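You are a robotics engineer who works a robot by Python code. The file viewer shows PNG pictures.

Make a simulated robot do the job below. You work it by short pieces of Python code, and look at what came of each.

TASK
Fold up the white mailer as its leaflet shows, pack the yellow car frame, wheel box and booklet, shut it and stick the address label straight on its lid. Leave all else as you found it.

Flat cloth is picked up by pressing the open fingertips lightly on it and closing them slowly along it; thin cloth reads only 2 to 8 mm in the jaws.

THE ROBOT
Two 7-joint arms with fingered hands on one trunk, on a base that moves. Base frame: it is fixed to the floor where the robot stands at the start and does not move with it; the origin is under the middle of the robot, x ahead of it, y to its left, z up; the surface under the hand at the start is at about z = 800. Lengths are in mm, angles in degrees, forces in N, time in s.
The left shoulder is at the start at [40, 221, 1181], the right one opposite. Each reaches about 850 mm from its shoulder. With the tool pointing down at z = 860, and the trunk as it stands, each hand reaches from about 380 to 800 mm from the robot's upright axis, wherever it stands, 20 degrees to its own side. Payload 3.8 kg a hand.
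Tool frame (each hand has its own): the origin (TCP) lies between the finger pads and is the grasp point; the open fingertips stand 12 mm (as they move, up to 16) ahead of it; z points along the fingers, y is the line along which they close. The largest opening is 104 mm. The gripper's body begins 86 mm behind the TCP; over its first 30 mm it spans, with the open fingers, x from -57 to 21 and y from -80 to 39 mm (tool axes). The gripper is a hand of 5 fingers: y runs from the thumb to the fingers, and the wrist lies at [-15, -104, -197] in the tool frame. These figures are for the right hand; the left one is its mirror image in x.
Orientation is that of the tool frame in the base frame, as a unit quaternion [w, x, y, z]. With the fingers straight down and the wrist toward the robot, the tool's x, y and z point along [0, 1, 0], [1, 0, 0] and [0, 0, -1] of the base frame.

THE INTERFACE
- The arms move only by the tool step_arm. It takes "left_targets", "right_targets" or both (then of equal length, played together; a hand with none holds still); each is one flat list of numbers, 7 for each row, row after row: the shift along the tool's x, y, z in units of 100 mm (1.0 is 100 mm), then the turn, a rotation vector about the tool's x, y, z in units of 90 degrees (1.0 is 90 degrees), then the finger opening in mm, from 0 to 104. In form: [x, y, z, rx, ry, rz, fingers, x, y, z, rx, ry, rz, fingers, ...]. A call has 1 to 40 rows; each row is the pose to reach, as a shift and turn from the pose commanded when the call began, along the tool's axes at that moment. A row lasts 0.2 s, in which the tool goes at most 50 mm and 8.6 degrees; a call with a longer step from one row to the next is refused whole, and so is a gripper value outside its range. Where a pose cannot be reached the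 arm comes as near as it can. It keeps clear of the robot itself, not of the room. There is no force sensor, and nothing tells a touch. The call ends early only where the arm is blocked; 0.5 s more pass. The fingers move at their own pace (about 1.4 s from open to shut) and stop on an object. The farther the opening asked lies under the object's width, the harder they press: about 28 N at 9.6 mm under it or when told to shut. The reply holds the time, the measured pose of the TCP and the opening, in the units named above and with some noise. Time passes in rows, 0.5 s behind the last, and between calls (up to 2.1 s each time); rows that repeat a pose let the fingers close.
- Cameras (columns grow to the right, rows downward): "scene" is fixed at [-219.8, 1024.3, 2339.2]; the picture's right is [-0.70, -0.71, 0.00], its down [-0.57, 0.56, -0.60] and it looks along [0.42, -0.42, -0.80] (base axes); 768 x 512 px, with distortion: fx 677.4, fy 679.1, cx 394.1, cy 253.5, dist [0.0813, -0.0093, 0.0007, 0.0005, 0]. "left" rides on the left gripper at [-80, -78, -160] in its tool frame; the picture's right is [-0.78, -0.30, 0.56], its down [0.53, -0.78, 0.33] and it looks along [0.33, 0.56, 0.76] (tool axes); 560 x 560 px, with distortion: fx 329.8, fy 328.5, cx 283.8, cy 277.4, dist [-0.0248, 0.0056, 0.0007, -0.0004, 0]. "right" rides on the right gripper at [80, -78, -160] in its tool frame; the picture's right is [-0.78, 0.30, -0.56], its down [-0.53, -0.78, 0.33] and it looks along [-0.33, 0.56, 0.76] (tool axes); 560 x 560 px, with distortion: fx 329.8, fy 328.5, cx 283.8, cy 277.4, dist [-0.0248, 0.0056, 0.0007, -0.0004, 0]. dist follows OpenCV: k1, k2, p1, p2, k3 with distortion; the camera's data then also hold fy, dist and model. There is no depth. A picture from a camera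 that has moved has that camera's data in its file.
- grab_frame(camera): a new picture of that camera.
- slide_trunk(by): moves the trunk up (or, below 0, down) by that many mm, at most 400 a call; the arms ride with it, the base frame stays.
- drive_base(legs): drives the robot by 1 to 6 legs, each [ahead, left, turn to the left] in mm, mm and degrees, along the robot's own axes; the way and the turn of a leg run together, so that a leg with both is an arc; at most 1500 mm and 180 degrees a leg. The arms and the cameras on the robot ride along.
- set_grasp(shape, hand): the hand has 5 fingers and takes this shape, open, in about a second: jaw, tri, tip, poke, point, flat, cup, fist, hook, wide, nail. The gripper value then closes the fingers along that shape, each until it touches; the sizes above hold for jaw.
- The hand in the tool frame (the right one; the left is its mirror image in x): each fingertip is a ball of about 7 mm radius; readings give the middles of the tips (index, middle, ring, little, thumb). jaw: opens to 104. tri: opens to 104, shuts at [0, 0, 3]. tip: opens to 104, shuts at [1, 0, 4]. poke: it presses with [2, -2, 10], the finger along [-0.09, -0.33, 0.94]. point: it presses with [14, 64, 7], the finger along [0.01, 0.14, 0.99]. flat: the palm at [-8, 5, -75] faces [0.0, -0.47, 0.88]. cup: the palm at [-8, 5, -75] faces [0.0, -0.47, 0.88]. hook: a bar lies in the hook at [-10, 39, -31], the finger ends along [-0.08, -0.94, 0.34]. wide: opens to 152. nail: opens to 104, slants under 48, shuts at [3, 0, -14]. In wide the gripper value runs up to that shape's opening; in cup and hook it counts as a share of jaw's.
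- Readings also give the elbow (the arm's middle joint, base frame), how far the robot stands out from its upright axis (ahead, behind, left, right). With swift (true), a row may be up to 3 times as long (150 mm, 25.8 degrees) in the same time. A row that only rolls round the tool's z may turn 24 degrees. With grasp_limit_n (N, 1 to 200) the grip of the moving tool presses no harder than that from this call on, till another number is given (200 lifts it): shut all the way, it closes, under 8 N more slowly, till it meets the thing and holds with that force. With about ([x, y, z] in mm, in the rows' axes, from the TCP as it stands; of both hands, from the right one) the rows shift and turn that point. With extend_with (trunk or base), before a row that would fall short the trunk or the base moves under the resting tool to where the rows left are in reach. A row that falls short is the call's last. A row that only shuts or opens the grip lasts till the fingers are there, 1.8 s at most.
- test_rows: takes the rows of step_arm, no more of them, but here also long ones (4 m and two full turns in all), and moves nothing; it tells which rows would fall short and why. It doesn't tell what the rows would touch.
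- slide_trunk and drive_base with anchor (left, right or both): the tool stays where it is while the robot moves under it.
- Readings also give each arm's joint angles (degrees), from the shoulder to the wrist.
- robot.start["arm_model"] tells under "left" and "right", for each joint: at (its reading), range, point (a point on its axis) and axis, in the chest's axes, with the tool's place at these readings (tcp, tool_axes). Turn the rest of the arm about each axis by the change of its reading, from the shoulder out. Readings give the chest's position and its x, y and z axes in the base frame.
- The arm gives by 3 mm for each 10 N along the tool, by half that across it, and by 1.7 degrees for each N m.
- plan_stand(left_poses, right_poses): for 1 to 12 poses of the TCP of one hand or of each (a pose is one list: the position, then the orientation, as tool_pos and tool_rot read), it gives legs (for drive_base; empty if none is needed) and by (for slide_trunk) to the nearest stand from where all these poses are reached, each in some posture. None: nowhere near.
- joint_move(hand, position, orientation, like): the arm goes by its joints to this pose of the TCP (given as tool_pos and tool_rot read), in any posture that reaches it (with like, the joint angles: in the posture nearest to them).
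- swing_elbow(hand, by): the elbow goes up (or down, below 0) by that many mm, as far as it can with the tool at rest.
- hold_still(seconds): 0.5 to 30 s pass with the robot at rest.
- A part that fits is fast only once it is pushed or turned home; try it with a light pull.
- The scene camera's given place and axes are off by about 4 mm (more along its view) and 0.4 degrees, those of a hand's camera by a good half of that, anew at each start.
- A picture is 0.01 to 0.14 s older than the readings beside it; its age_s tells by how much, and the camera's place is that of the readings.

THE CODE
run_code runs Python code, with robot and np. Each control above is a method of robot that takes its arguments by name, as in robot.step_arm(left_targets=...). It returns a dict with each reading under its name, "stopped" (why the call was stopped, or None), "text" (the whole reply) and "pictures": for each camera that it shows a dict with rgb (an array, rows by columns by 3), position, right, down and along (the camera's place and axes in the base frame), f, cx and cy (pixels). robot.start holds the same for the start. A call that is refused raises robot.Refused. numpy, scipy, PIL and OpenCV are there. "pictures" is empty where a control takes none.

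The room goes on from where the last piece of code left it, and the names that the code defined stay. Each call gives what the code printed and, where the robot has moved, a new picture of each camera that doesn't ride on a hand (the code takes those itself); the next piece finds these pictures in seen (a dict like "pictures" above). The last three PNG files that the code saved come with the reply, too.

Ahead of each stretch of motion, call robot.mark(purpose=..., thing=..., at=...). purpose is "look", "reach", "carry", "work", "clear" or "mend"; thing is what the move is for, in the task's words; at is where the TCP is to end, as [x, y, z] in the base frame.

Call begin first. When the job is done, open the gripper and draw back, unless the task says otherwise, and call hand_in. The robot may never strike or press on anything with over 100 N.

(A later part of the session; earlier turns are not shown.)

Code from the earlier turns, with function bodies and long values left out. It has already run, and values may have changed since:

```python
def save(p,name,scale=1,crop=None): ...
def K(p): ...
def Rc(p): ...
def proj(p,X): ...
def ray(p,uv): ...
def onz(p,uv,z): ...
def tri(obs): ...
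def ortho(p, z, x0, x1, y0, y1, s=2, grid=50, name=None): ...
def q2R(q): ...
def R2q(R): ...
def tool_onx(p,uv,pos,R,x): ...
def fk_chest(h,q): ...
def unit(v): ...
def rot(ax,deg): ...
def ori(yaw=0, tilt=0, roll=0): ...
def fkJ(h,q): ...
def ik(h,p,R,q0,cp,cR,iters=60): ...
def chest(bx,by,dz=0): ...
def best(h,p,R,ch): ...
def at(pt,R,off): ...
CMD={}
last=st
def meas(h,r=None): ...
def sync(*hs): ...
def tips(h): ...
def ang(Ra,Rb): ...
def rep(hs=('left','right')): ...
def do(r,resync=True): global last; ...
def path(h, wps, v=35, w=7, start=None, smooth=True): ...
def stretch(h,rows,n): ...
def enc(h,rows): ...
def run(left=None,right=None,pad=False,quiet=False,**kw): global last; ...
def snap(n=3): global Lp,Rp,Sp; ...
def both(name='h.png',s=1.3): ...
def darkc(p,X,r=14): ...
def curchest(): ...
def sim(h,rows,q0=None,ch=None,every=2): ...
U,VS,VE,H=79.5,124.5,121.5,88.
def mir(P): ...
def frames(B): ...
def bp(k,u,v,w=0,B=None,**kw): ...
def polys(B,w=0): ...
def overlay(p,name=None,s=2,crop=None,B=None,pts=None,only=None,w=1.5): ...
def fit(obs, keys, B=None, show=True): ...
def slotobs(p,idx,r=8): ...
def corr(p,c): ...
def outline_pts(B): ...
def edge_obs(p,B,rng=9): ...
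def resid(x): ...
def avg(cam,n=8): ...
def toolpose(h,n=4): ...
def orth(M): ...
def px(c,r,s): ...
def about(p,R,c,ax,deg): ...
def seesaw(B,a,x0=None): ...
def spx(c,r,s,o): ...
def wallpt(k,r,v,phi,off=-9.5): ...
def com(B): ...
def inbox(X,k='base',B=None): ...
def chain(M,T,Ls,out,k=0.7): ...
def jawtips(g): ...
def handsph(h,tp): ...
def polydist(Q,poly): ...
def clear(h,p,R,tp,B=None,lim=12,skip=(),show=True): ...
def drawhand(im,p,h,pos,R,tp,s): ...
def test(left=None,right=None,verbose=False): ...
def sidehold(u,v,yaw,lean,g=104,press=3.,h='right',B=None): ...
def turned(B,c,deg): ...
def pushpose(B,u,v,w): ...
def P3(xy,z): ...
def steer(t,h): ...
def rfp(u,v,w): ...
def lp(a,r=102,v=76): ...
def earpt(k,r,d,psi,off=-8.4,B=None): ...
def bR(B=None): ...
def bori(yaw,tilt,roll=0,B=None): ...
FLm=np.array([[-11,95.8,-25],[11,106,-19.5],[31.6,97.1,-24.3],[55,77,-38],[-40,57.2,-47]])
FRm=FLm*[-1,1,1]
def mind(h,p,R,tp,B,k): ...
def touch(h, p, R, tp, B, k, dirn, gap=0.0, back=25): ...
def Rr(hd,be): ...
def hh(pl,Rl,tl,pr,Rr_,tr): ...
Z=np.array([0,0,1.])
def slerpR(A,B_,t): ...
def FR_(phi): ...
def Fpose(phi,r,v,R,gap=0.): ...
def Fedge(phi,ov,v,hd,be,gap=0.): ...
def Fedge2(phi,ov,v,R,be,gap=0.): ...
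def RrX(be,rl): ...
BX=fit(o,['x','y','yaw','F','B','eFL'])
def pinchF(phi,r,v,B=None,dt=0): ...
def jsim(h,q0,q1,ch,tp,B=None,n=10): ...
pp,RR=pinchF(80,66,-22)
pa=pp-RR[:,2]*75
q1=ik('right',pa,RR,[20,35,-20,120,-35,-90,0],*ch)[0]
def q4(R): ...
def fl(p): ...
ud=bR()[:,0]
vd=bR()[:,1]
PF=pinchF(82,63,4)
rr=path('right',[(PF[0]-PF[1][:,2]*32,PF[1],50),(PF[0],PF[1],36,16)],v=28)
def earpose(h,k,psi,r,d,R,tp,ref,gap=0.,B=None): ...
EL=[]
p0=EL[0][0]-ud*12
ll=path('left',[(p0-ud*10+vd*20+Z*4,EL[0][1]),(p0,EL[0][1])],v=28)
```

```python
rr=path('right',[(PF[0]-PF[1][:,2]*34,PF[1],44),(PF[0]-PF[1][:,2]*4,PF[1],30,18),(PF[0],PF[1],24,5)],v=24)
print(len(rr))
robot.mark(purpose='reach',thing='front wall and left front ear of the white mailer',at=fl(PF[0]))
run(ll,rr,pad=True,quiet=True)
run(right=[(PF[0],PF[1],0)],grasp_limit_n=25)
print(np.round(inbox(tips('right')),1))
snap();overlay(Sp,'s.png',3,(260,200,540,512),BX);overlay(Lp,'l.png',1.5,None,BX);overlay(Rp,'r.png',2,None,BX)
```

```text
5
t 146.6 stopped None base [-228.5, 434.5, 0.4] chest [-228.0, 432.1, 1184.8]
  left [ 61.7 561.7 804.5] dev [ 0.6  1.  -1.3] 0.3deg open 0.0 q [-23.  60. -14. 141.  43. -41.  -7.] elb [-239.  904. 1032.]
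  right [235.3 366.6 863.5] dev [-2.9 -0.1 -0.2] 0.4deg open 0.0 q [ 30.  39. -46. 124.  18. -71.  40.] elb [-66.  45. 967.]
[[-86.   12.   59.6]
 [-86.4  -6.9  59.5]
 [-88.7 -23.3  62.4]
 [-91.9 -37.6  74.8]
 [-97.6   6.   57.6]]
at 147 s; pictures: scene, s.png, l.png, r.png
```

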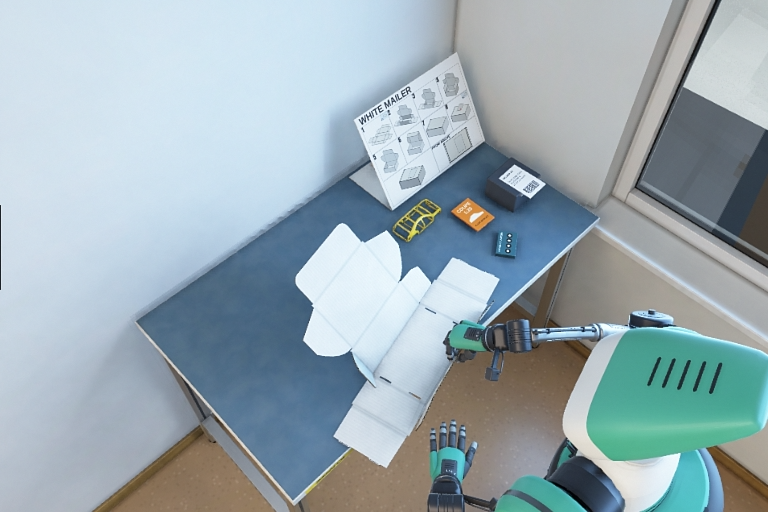

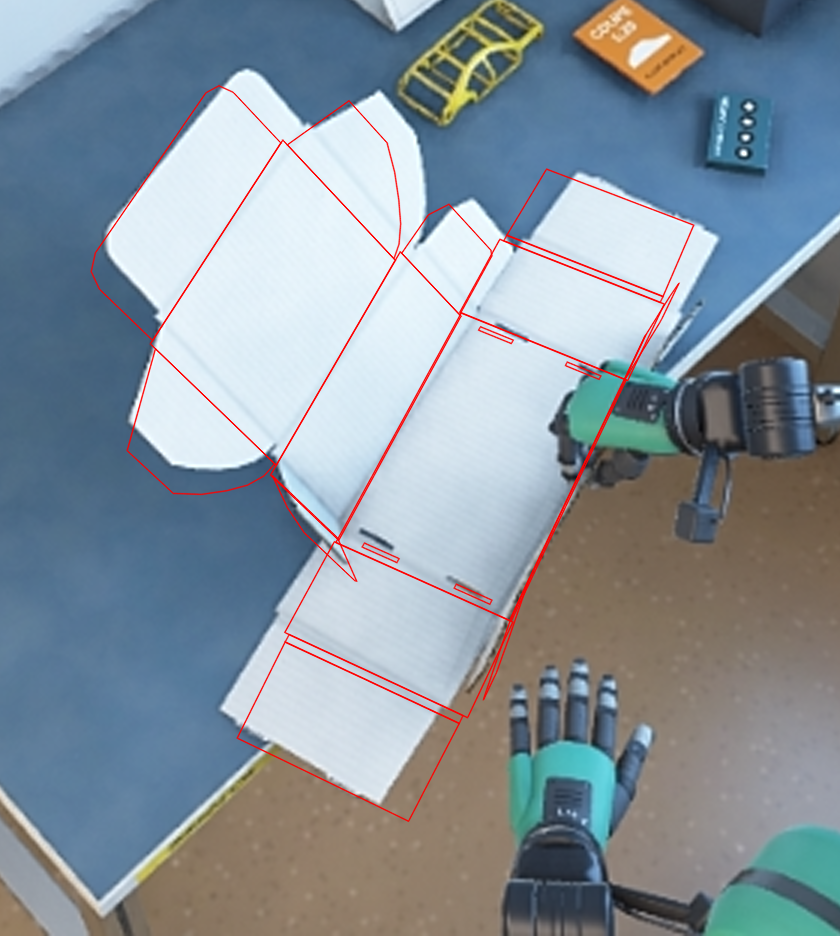

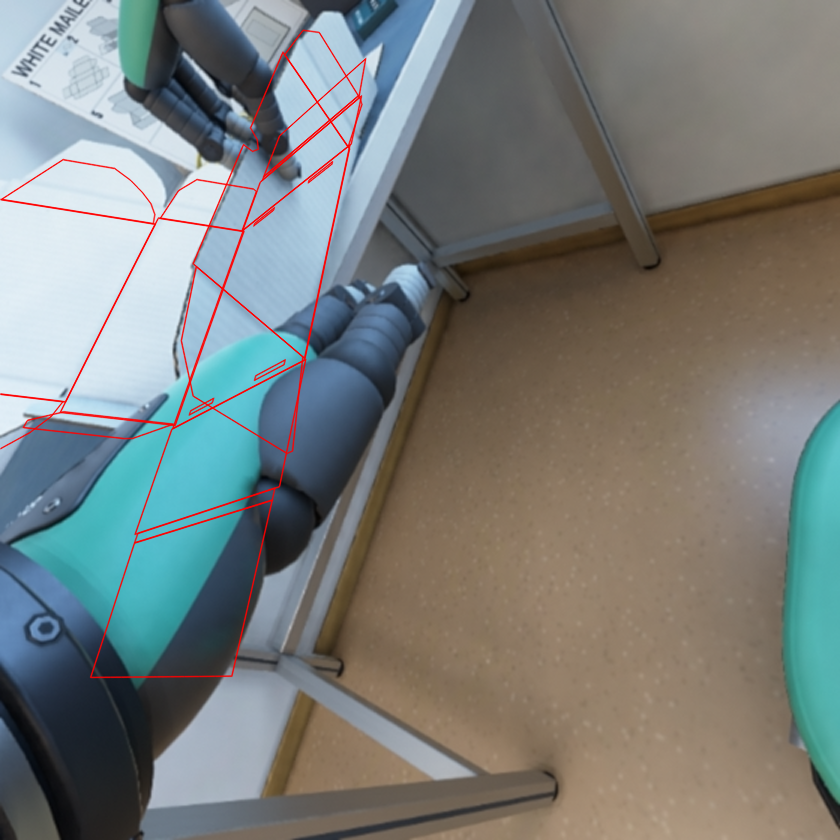

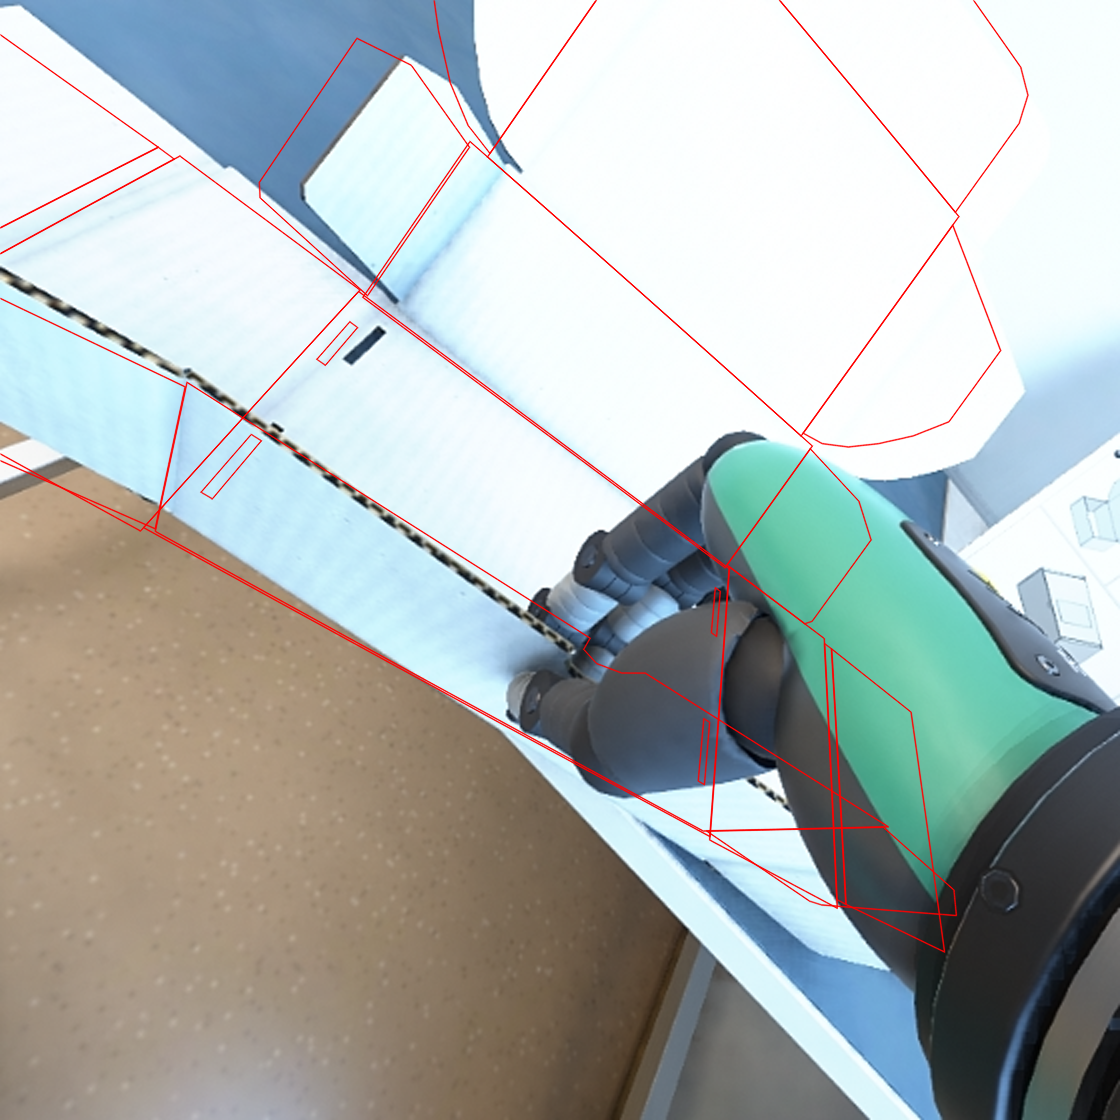

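```python
o=[(Rp,'base',(42,116.7,1.4),px(364,345,2)),(Rp,'oL',(81,212.5,1.4),px(230,166,2)),(Rp,'iL',(74,305,1.4),px(20,6,2)),(Rp,'F',(-167.5,121.5,0),px(187,371,2)),(Rp,'F',(-80.5,121.5,-1),px(160,505,2)),(Rp,'B',(167.5,121.5,1),px(503,165,2)),
(Rp,'eBL',(148.5,195.5,1.4),px(405,58,2)),
(Sp,'base',(42,-116.7,1.4),spx(513,331,3,(260,200))),(Sp,'base',(42,116.7,1.4),spx(376,539,3,(260,200))),(Sp,'iL',(74,305,1.4),spx(219,708,3,(260,200))),(Sp,'iL',(-74,305,1.4),spx(381,804,3,(260,200))),(Sp,'iR',(-74,-305,1.4),spx(718,237,3,(260,200))),(Sp,'iR',(74,-305,1.4),spx(579,173,3,(260,200))),
(Sp,'dL',(289.5,190.5,1.4),spx(128,418,3,(260,200))),(Sp,'dR',(289.5,-190.5,1.4),spx(380,91,3,(260,200))),(Lp,'F',(-167.5,-121.5,-1),px(300,35,1.5)),(Lp,'F',(-167.5,121.5,-1),px(193,262,1.5))]
B1=fit(o,['x','y','z','yaw','pitch','roll','F','B','eBL'])
B2=fit(o,['x','y','yaw','F','B','eBL'])
overlay(Sp,'s.png',3,(260,200,540,512),B1);overlay(Lp,'l.png',1.5,None,B1);overlay(Rp,'r.png',2,None,B1)
```

```text
{'x': 323.0, 'y': 386.8, 'z': 801.5, 'yaw': 14.8, 'pitch': 1.3, 'roll': 0.4, 'F': 76.2, 'B': 47.2, 'eBL': 52.1} res [ 0.5  0.9 -0.2 -0.1 -0.9 -2.  -1.9 -0.4  3.4  2.7  1.1  0.7 -0.7  1.5 -0.5  0.6  0.1 -0.1 -0.4  0.4 -0.7 -0.   0.9 -0.  -0.4  0.  -0.4 -0.6 -0.5 -0.3  0.1
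  0.3 -2.3  1.3]
{'x': 322.9, 'y': 386.7, 'yaw': 14.7, 'F': 78.7, 'B': 45.9, 'eBL': 52.6} res [ 0.6  1.   0.2 -0.2 -0.4 -1.2 -1.7  0.3  2.6  4.8  1.4 -0.2 -0.3  0.7 -0.4  0.3  0.1 -0.2 -0.5  0.4 -0.8  0.6  1.1  0.  -0.2 -0.7 -0.6 -0.4 -0.5 -0.8 -0.3
  2.1 -0.8  4.9]
at 147 s; pictures: s.png, l.png, r.png
```

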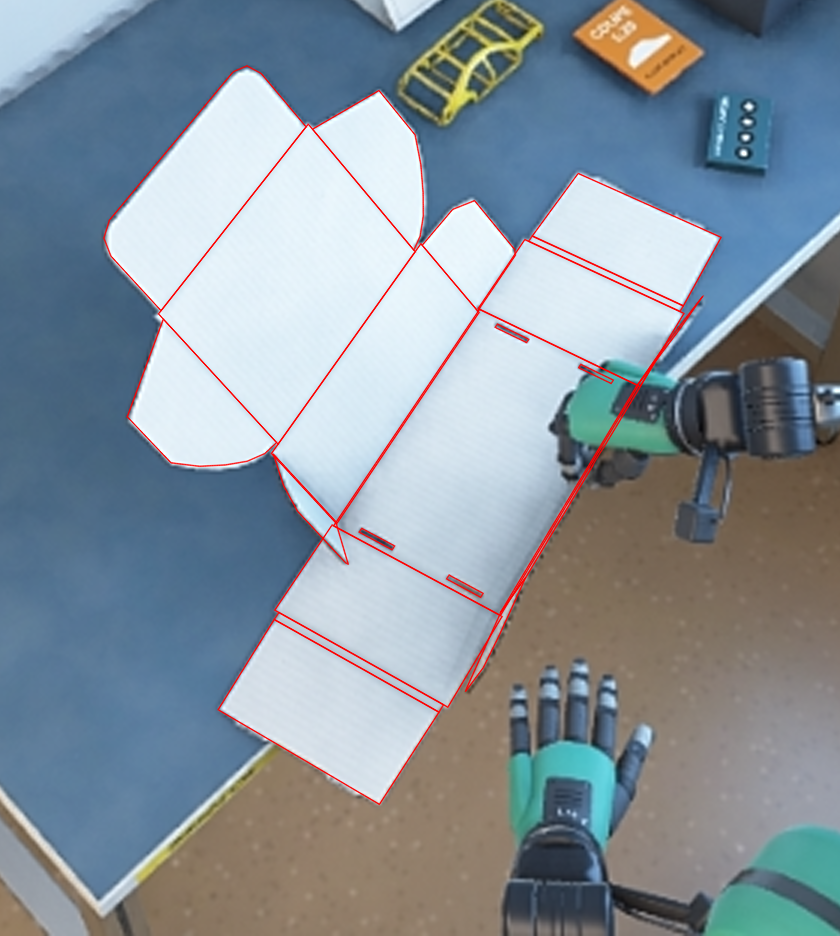

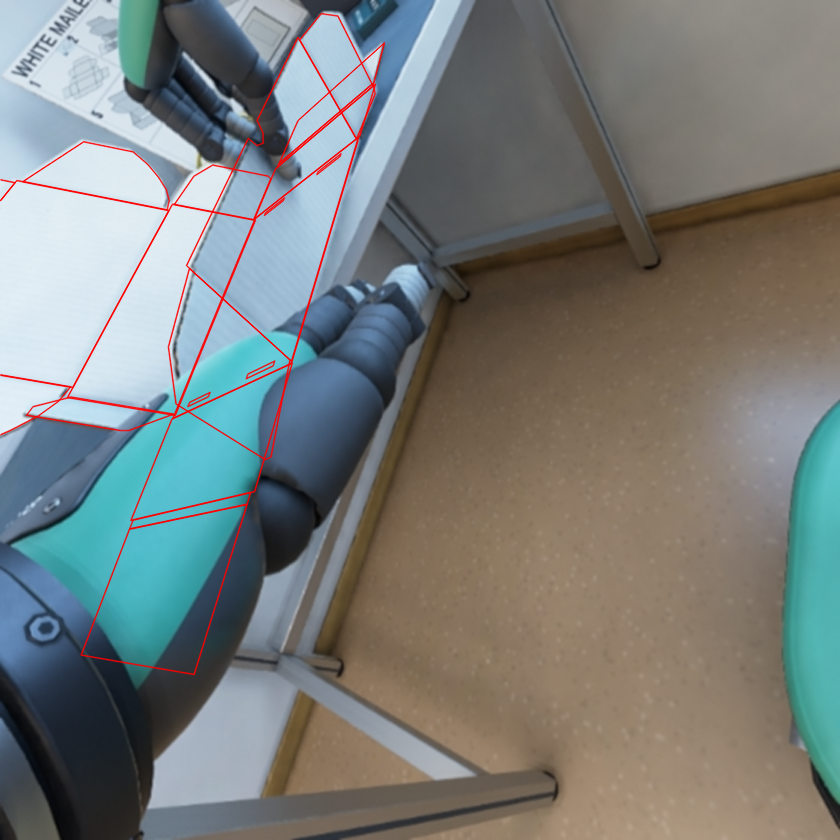

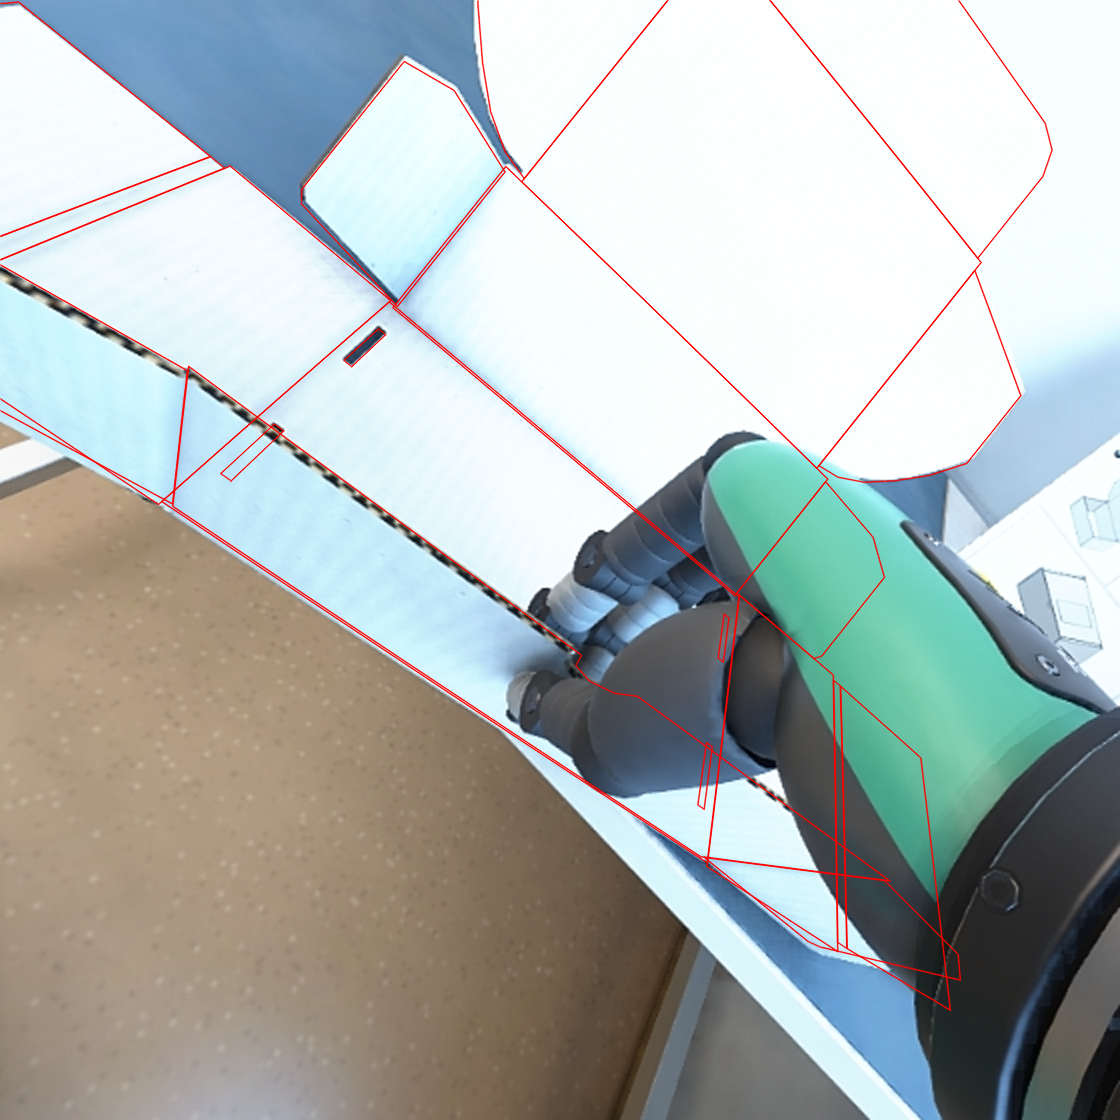

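```python
BX=B2;BX['F']=77.5;ud=bR()[:,0];vd=bR()[:,1]
EL=[]
for psi in (-6,10,28,46,64,82,100,116,128,136,139):
    t=(psi+6)/142
    R=bori(-68-34*t,8-25*min(1,t*1.3))
    p,R,nm,x=earpose('left','eFL',psi,46,36+20*min(1,t*2.2),R,FRm,1);EL.append((p,R,104))
    print(psi,nm,x.round(),clear('left',p,R,FRm,{**BX,'eFL':psi},show=False,skip=('eFL',)),hh(p,R,FRm,*PF,jawtips(3)))
rr=[(CMD['right'][0]-Z*1.5,CMD['right'][1],0)]
if test(EL):
    robot.mark(purpose='work',thing='left front ear of the white mailer',at=fl(EL[-1][0]))
    run(EL,rr,pad=True)
    BX['eFL']=135
    snap();overlay(Sp,'s.png',3,(260,200,540,512),BX);overlay(Lp,'l.png',1.5,None,BX);overlay(Rp,'r.png',2,None,BX)
```

```text
-6 little3 [-106.  198.   49.] {} (141, 'middle3', 'thumb2')
10 ring3 [-88. 181.  46.] {} (146, 'middle3', 'index3')
28 ring3 [-66. 185.  51.] {} (149, 'middle3', 'index3')
46 ring3 [-43. 179.  56.] {} (144, 'middle3', 'index2')
64 middle3 [-44. 154.  55.] {} (132, 'middle3', 'index2')
82 middle3 [-36. 138.  57.] {} (117, 'middle3', 'index2')
100 middle3 [-34. 120.  57.] {} (101, 'middle3', 'index2')
116 middle3 [-37. 105.  57.] {} (86, 'middle3', 'index2')
128 index3 [-61. 107.  64.] {} (76, 'middle3', 'index2')
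136 index3 [-63. 102.  63.] {} (70, 'middle3', 'index2')
139 index3 [-64. 101.  63.] {} (68, 'middle3', 'index2')
left 11 rows: every row is in reach
t 149.3 stopped None base [-228.5, 434.4, 0.4] chest [-228.0, 431.8, 1184.8]
  left [243.8 568.3 868.5] dev [ 0.5  1.1 -0.2] 0.3deg open 96.0 q [ 50.  34. -44.  97.  68. -92. -44.] elb [  -1.  803. 1013.]
  right [235.3 367.4 862.7] dev [-2.9  0.7  0.5] 0.4deg open 0.0 q [ 30.  39. -46. 124.  18. -71.  40.] elb [-66.  45. 971.]
at 150 s; pictures: scene, s.png, l.png, r.png
```

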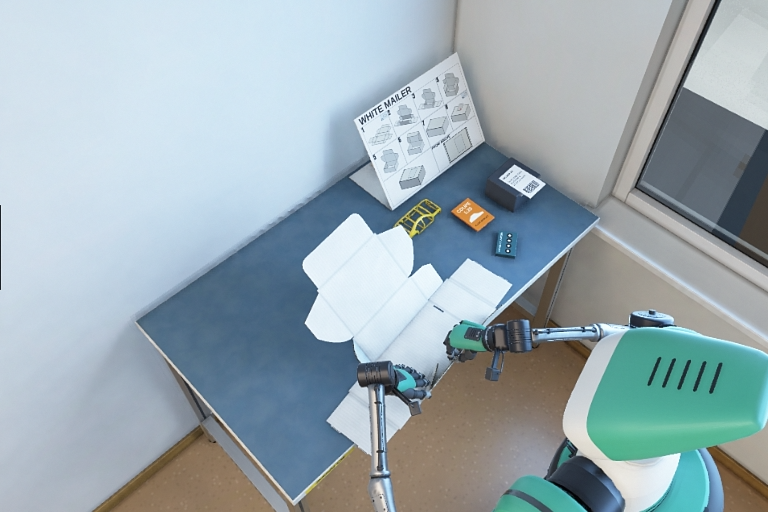

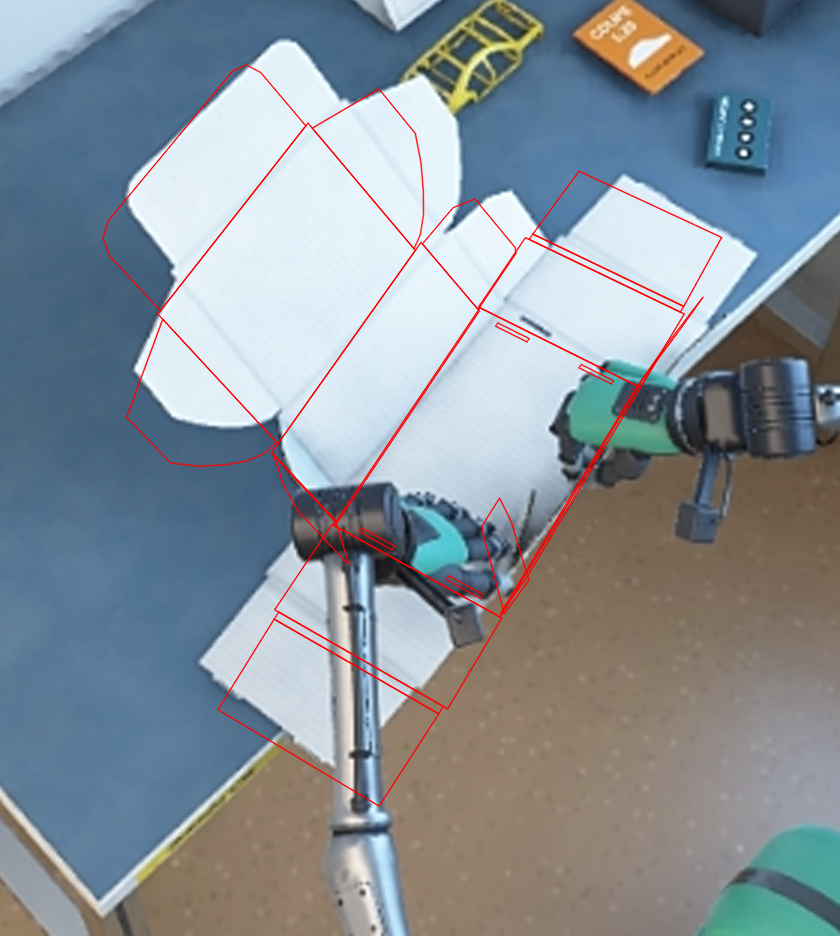

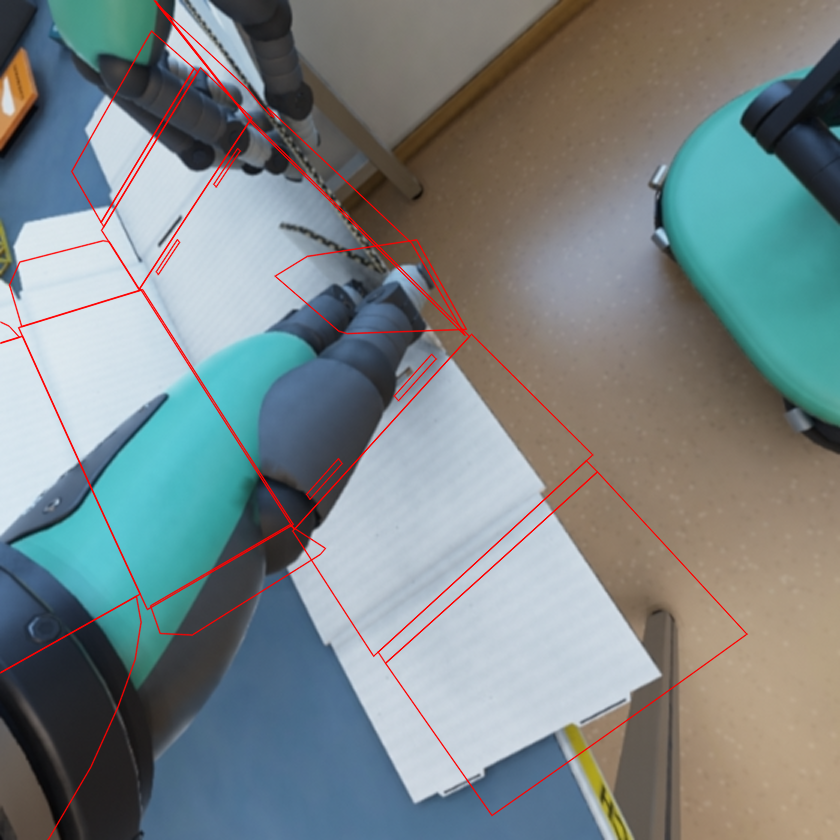

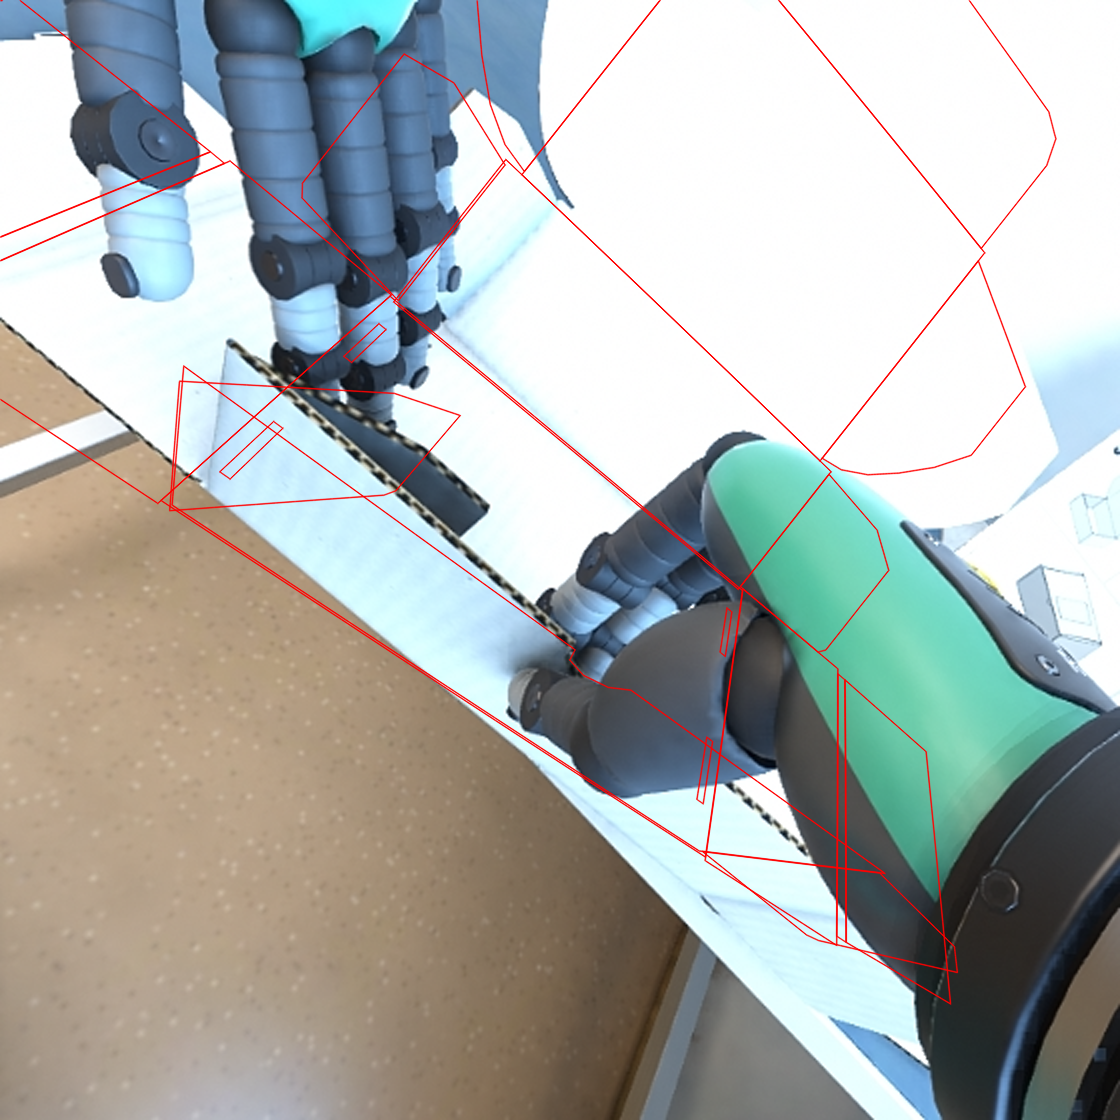

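```python
o=[(Rp,'F',(-167.5,121.5,0),px(230,343,2)),(Rp,'F',(-80.5,121.5,-1),px(203,482,2)),(Rp,'B',(167.5,121.5,1),px(556,200,2)),(Rp,'eFL',(-148.5,195.5,0),px(487,508,2)),
(Lp,'iL',(74,305,1.4),px(414,803,1.5)),(Lp,'iL',(-74,305,1.4),px(661,679,1.5)),(Lp,'oL',(81,212.5,1.4),px(325,645,1.5)),(Lp,'base',(42,-116.7,1.4),px(170,231,1.5)),
(Sp,'base',(42,-116.7,1.4),spx(536,325,3,(260,200))),(Sp,'iL',(74,305,1.4),spx(198,663,3,(260,200))),(Sp,'iR',(-74,-305,1.4),spx(756,255,3,(260,200))),(Sp,'iR',(74,-305,1.4),spx(623,176,3,(260,200))),
(Sp,'dL',(289.5,190.5,1.4),spx(133,370,3,(260,200)))]
BX['eFL']=155;BX=fit(o,['x','y','yaw','F','B','eFL']);ud=bR()[:,0];vd=bR()[:,1]
print(np.round(inbox(tips('left')),1));print(np.round(inbox(tips('right')),1))
# left: follow the ear back, then out over the flap
ll=[]
for psi,tl in ((138,-15),(118,-13),(98,-10),(82,-5)):
    R=bori(-92,tl);p,R,nm,x=earpose('left','eFL',psi,46,54,R,FRm,1,gap=1);ll.append((p,R,104));print(psi,nm,x.round())
Bn=turned(BX,CMD['right'][0],17) if False else None
```

```text
{'x': 326.1, 'y': 374.9, 'yaw': 7.8, 'F': 77.6, 'B': 43.8, 'eFL': 160.6} res [-0.5 -1.6  1.8  2.1  1.9 -0.6 -3.  -1.  -0.6  1.   1.2 -2.6 -1.3 -0.  -0.9 -0.3 -0.4  0.2 -0.7 -0.4  0.7 -0.6  0.1 -0.9 -1.2 -1.5]
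[[ -75.2  104.9   63.1]
 [ -54.8   95.    53.9]
 [ -33.4  100.2   62.1]
 [  -8.7  113.2   81.1]
 [-102.9  137.7   95. ]]
[[-85.4  12.2  57.7]
 [-85.6  -5.9  58.9]
 [-85.1 -20.8  61.4]
 [-83.2 -36.9  74.1]
 [-96.8   4.   57.9]]
138 index3 [-63. 102.  63.]
118 index3 [-60. 115.  64.]
98 middle3 [-36. 123.  57.]
82 middle3 [-38. 138.  56.]
at 150 s; pictures: none, as the robot has not moved
```

```python
BX['eFL']=97
Bn=turned(BX,CMD['right'][0],16)
Ra=bori(-88,10);Rb=bori(-92,34,B=Bn)
l2=path('left',[(at(bp('base',-55,205,58),Ra,FLm[1]),Ra),(at(bp('base',-35,318,40,B=Bn),Rb,FLm[1]),Rb)],v=32,start=ll[-1][:2])
L=ll+l2;n=len(L)
pr,Rr0=CMD['right'];k=len(l2)-1
Rr_=[(pr,Rr0,0)]*(n-k)+[(pr,rot(Z,17*(i+1)/k)@Rr0,0) for i in range(k)]
for i,a in enumerate(L): print(i,clear('left',a[0],a[1],FRm,turned(BX,pr,16*max(0,i+1-(n-k))/k),show=False))
if test(L,Rr_):
    robot.mark(purpose='reach',thing='left side flap of the white mailer',at=fl(L[-1][0]))
    run(L,Rr_)
    BX=Bn
    snap();overlay(Sp,'s.png',3,(260,200,540,512),BX);overlay(Lp,'l.png',1.5,None,BX);overlay(Rp,'r.png',2,None,BX)
```

```text
0 {'F': ('thumb3', 8), 'eFL': ('middle2', -9)}
1 {'eFL': ('index3', -8)}
2 {'eFL': ('middle3', 0)}
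3 {}
4 {}
5 {}
6 {}
7 {}
8 {}
9 {}
10 {}
left 11 rows: every row is in reach
right 11 rows: every row is in reach
t 152.3 stopped None base [-228.5, 434.5, 0.4] chest [-228.1, 432.1, 1184.8]
  left [119.8 745.5 764.3] dev [-1.7  2.3 -1.6] 0.2deg open 0.0 q [ -17.   46.    9.   88.  124.  -72. -103.] elb [-242.  866.  984.]
  right [237.1 366.6 864.6] dev [-1.1 -0.1  2.4] 0.5deg open 0.0 q [ 34.  44. -46. 121.  36. -60.  22.] elb [-65.  24. 995.]
at 152 s; pictures: scene, s.png, l.png, r.png
```

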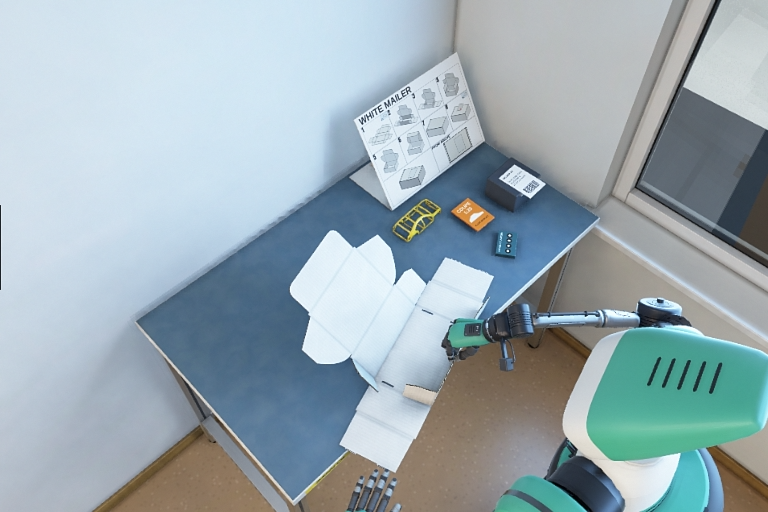

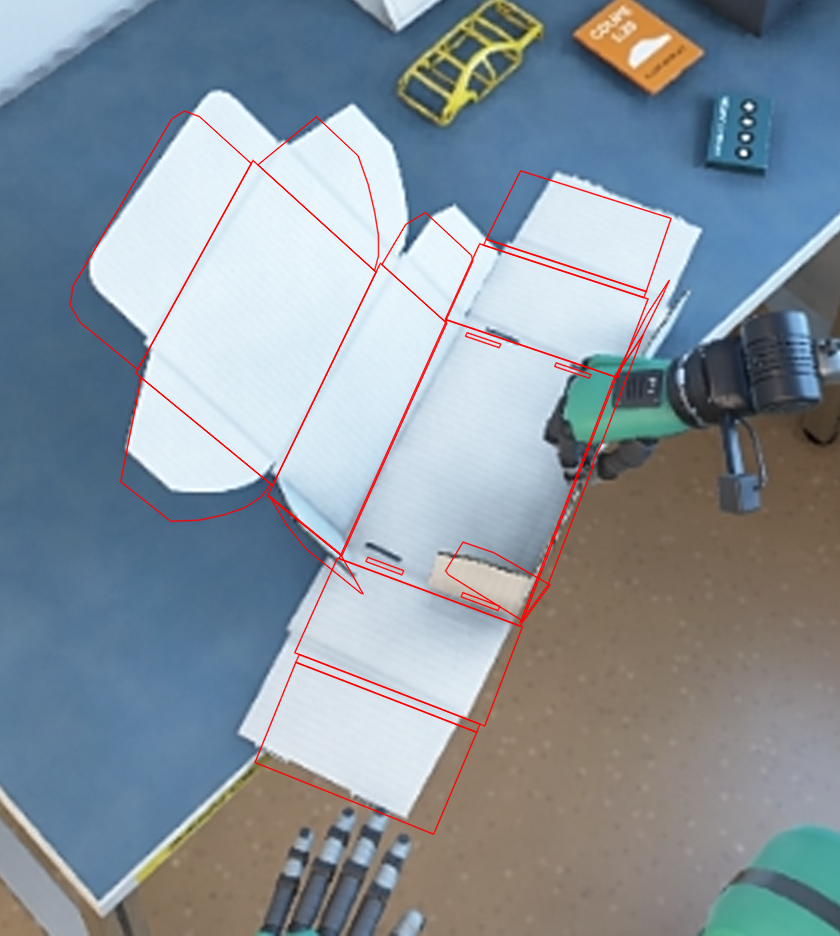

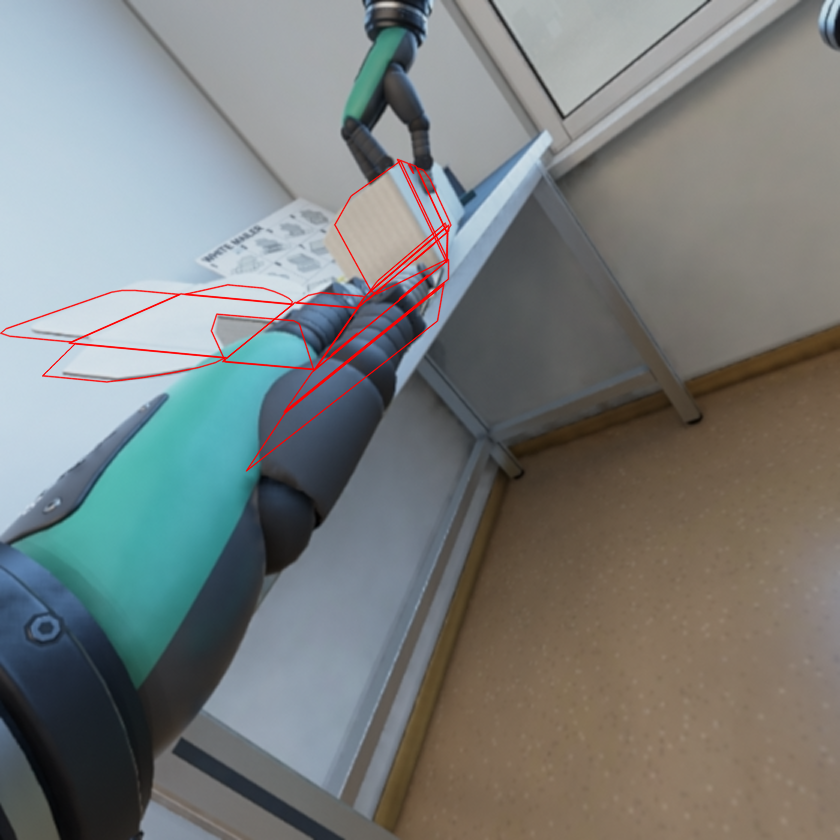

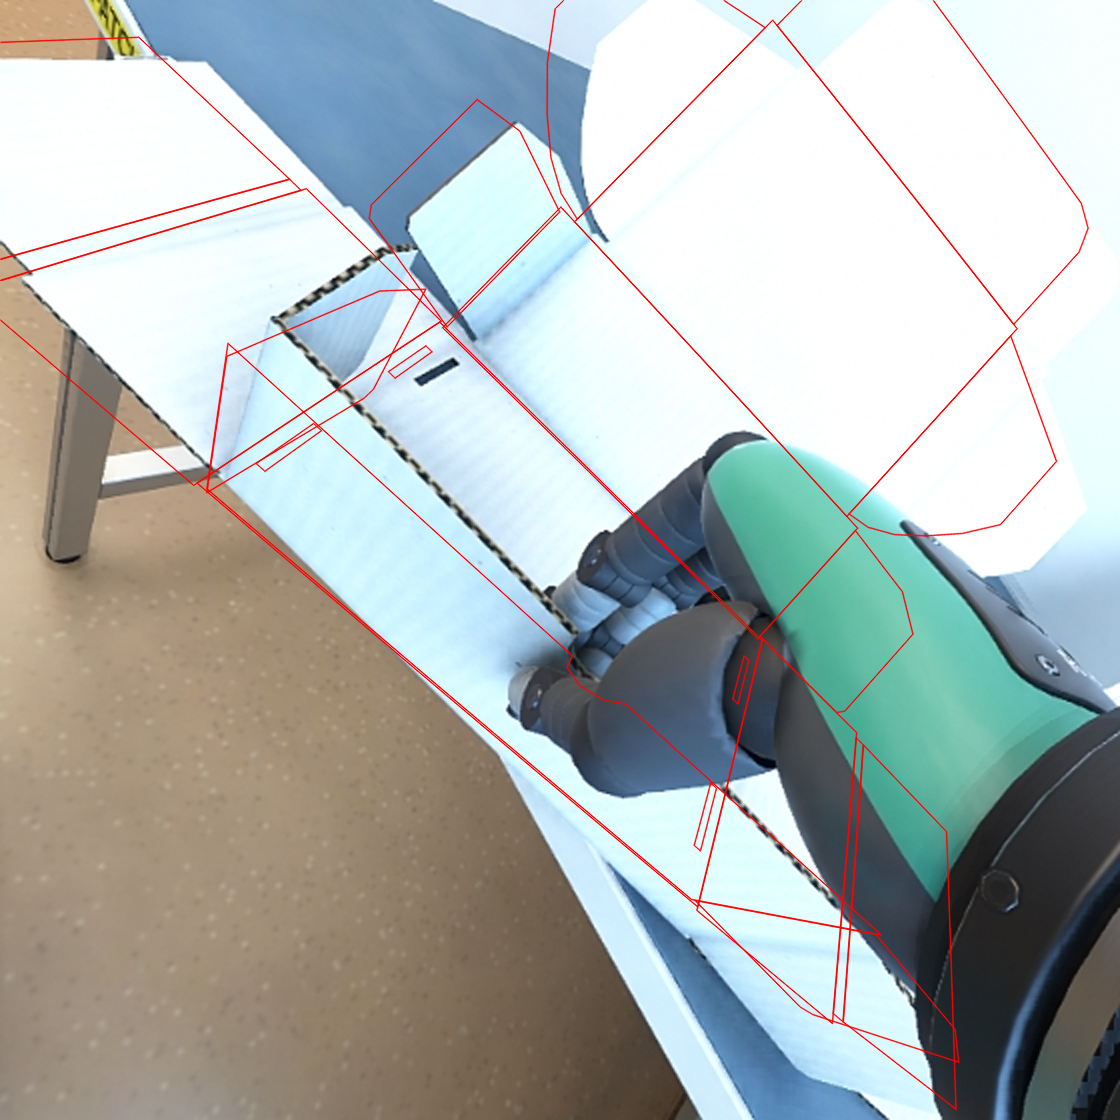

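```python
o=[(Rp,'F',(-167.5,121.5,0),px(274,319,2)),(Rp,'F',(-80.5,121.5,-1),px(217,474,2)),(Rp,'B',(167.5,121.5,1),px(590,232,2)),(Rp,'eFL',(-161.5,171,0),px(388,250,2)),(Rp,'base',(42,116.7,1.4),px(437,372,2)),(Rp,'iL',(74,305,1.4),px(205,62,2)),(Rp,'oL',(81,212.5,1.4),px(350,206,2)),(Rp,'eBL',(148.5,195.5,1.4),px(516,124,2)),
(Lp,'eFL',(-148.5,195.5,-1),px(326,242,1.5)),
(Sp,'base',(42,-116.7,1.4),spx(502,335,3,(260,200))),(Sp,'iL',(74,305,1.4),spx(238,734,3,(260,200))),(Sp,'iL',(-74,305,1.4),spx(404,819,3,(260,200))),(Sp,'iR',(-74,-305,1.4),spx(702,230,3,(260,200))),(Sp,'iR',(74,-305,1.4),spx(557,172,3,(260,200))),
(Sp,'dL',(289.5,190.5,1.4),spx(126,450,3,(260,200))),(Sp,'dR',(289.5,-190.5,1.4),spx(353,103,3,(260,200)))]
BX=fit(o,['x','y','yaw','F','B','eFL','eBL']);ud=bR()[:,0];vd=bR()[:,1]
print(np.round(inbox(tips('right')),1))
def flappose(h,side,g,r,u,R,tp,ref,gap=0.,bend=0.):
    sv=1 if side=='L' else -1;B={**BX,'o'+side:g,'s'+side:bend,'i'+side:bend};k='i'+side if r>92 else 'o'+side;n=frames(B)[k][0][:,2]
    tpl=np.array(tp,float)*([-1,1,1] if h=='left' else 1)
    p=at(bp(k,u,sv*(VS+r),-8.4,B=B),R,tpl[ref]);p,nm,x=touch(h,p,R,tp,B,k,n,gap);return p,R,nm,x,B
FLP=[]
for g,tl in ((0,52),(7,52),(18,52),(31,52),(44,50),(57,47),(69,44),(80,41),(89,39),(95,37),(98,36)):
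    p,R,nm,x,B=flappose('left','L',g,80 if g else 82,-42,bori(-88,tl),FRm,1);FLP.append((p,R,104));B['eBL']=max(52,g)
    print(g,nm,x.round(),clear('left',p,R,FRm,B,show=False,skip=('oL',)))
R0=FLP[0][1]
ll=path('left',[(at(bp('base',-42,322,-14),bori(-90,44),FLm[1]),bori(-90,44)),(at(bp('base',-42,290,-22),R0,FLm[1]),R0),(FLP[0][0]-Z*9,R0)],v=32)
for a in ll: print(clear('left',a[0],a[1],FRm,show=False))
test(ll+FLP)
sim('left',ll+FLP,every=3)
```

```text
{'x': 320.5, 'y': 391.4, 'yaw': 18.6, 'F': 83.0, 'B': 44.7, 'eFL': 83.1, 'eBL': 53.4} res [-1.2 -1.7  1.4  2.5  1.6  0.  -2.3  3.2 -0.3 -0.  -0.1 -1.1 -0.3 -0.5 -0.4  0.7 -3.2  1.7 -0.4  0.2 -1.3 -0.2 -0.2  0.2 -0.2 -0.5 -0.7 -0.6 -0.9 -1.7 -0.3
 -0.9]
[[-81.3  11.5  60.3]
 [-80.5  -7.   60.8]
 [-80.4 -22.8  64. ]
 [-75.  -37.5  76.1]
 [-93.9   2.4  60.5]]
0 middle3 [-42. 206.  -8.] {'sL': ('middle3', 2), 'iL': ('index2', 1)}
7 middle3 [-42. 205.   1.] {'sL': ('middle3', 2), 'iL': ('index2', 4)}
18 middle3 [-42. 203.  17.] {'sL': ('middle3', 3), 'iL': ('middle3', 7)}
31 middle3 [-42. 197.  34.] {'sL': ('middle3', 3), 'iL': ('middle3', 8)}
44 middle3 [-42. 188.  50.] {'sL': ('middle3', 3), 'iL': ('middle3', 9)}
57 middle3 [-42. 175.  63.] {'sL': ('middle3', 3), 'iL': ('middle3', 9)}
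69 middle3 [-42. 161.  72.] {'sL': ('middle3', 3), 'iL': ('middle3', 9)}
80 middle3 [-42. 147.  77.] {'eFL': ('middle3', 11), 'sL': ('middle3', 3), 'iL': ('middle3', 9)}
89 middle3 [-42. 134.  80.] {'eFL': ('middle3', -1), 'sL': ('middle3', 3), 'iL': ('middle3', 9)}
95 middle3 [-42. 126.  80.] {'eFL': ('middle3', -7), 'sL': ('middle3', 3), 'iL': ('middle3', 9)}
98 middle3 [-42. 122.  80.] {'eFL': ('middle3', -8), 'sL': ('middle3', 3), 'iL': ('middle3', 9)}
{}
{'iL': ('middle3', 9)}
{'iL': ('middle3', 9)}
{}
{}
{'iL': ('middle3', 11)}
{'oL': ('middle3', 9), 'sL': ('middle3', 10), 'iL': ('index2', 10)}
left 18 rows: every row is in reach
   0 p [132. 742. 739.] e0 m37 [  -7.   42.    4.   77.  123.  -78. -108.] elb [-213.  849.  963.] wr [ 75. 938. 830.]
   3 p [159. 699. 685.] e0 m24 [  12.   29.   -2.   45.  123.  -91. -124.] elb [-136.  793.  928.] wr [ 97. 909. 726.]
   6 p [187. 617. 688.] e0 m34 [  10.   22.   -4.   55.  120.  -81. -120.] elb [-141.  762.  913.] wr [124. 827. 728.]
   9 p [188. 613. 722.] e0 m37 [   6.   24.   -3.   67.  121.  -78. -113.] elb [-163.  773.  914.] wr [125. 824. 762.]
   12 p [194. 594. 773.] e0 m46 [   1.   29.   -5.   85.  118.  -67. -100.] elb [-184.  794.  923.] wr [132. 801. 831.]
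   15 p [203. 567. 799.] e0 m48 [  3.  36. -12.  96. 111. -57. -87.] elb [-176.  819.  939.] wr [145. 764. 887.]
   17 p [205. 559. 804.] e0 m45 [  5.  39. -15.  99. 108. -53. -82.] elb [-168.  830.  947.] wr [149. 752. 902.]
at 152 s; pictures: scene
```

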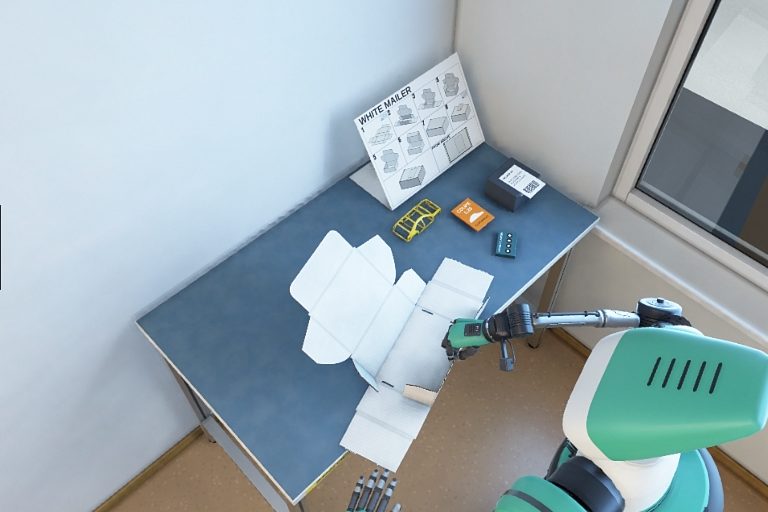

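```python
ll=path('left',[(at(bp('base',-42,324,-18),bori(-90,44),FLm[1]),bori(-90,44)),(at(bp('base',-42,290,-26),R0,FLm[1]),R0),(FLP[0][0]-Z*11,R0)],v=32)
if test(ll+FLP[:10]):
    robot.mark(purpose='reach',thing='left side flap of the white mailer',at=fl(ll[-1][0]))
    run(ll,quiet=True)
    robot.mark(purpose='work',thing='left side flap of the white mailer',at=fl(FLP[9][0]))
    run(FLP[:10])
    BX['oL']=92;BX['eBL']=90;BX['eFL']=90
    print(np.round(inbox(tips('left')),1))
    snap();overlay(Sp,'s.png',3,(260,200,540,512),BX);overlay(Lp,'l.png',1.5,None,BX);overlay(Rp,'r.png',2,None,BX)
```

```text
left 17 rows: every row is in reach
t 157.0 stopped None base [-228.5, 434.5, 0.4] chest [-227.9, 432.3, 1184.7]
  left [206.9 561.7 802.7] dev [2.3 0.  0.3] 0.5deg open 0.0 q [  4.  36. -12.  98. 108. -55. -83.] elb [-173.  821.  939.]
  right [237.5 366.1 864.7] dev [-0.7 -0.6  2.5] 0.6deg open 0.0 q [ 34.  44. -46. 121.  36. -60.  22.] elb [-64.  23. 991.]
[[-62.9 136.3  79.8]
 [-39.8 126.1  81.5]
 [-19.3 136.6  79.7]
 [  3.1 161.9  78.4]
 [-93.7 178.4  73.8]]
at 157 s; pictures: scene, s.png, l.png, r.png
```

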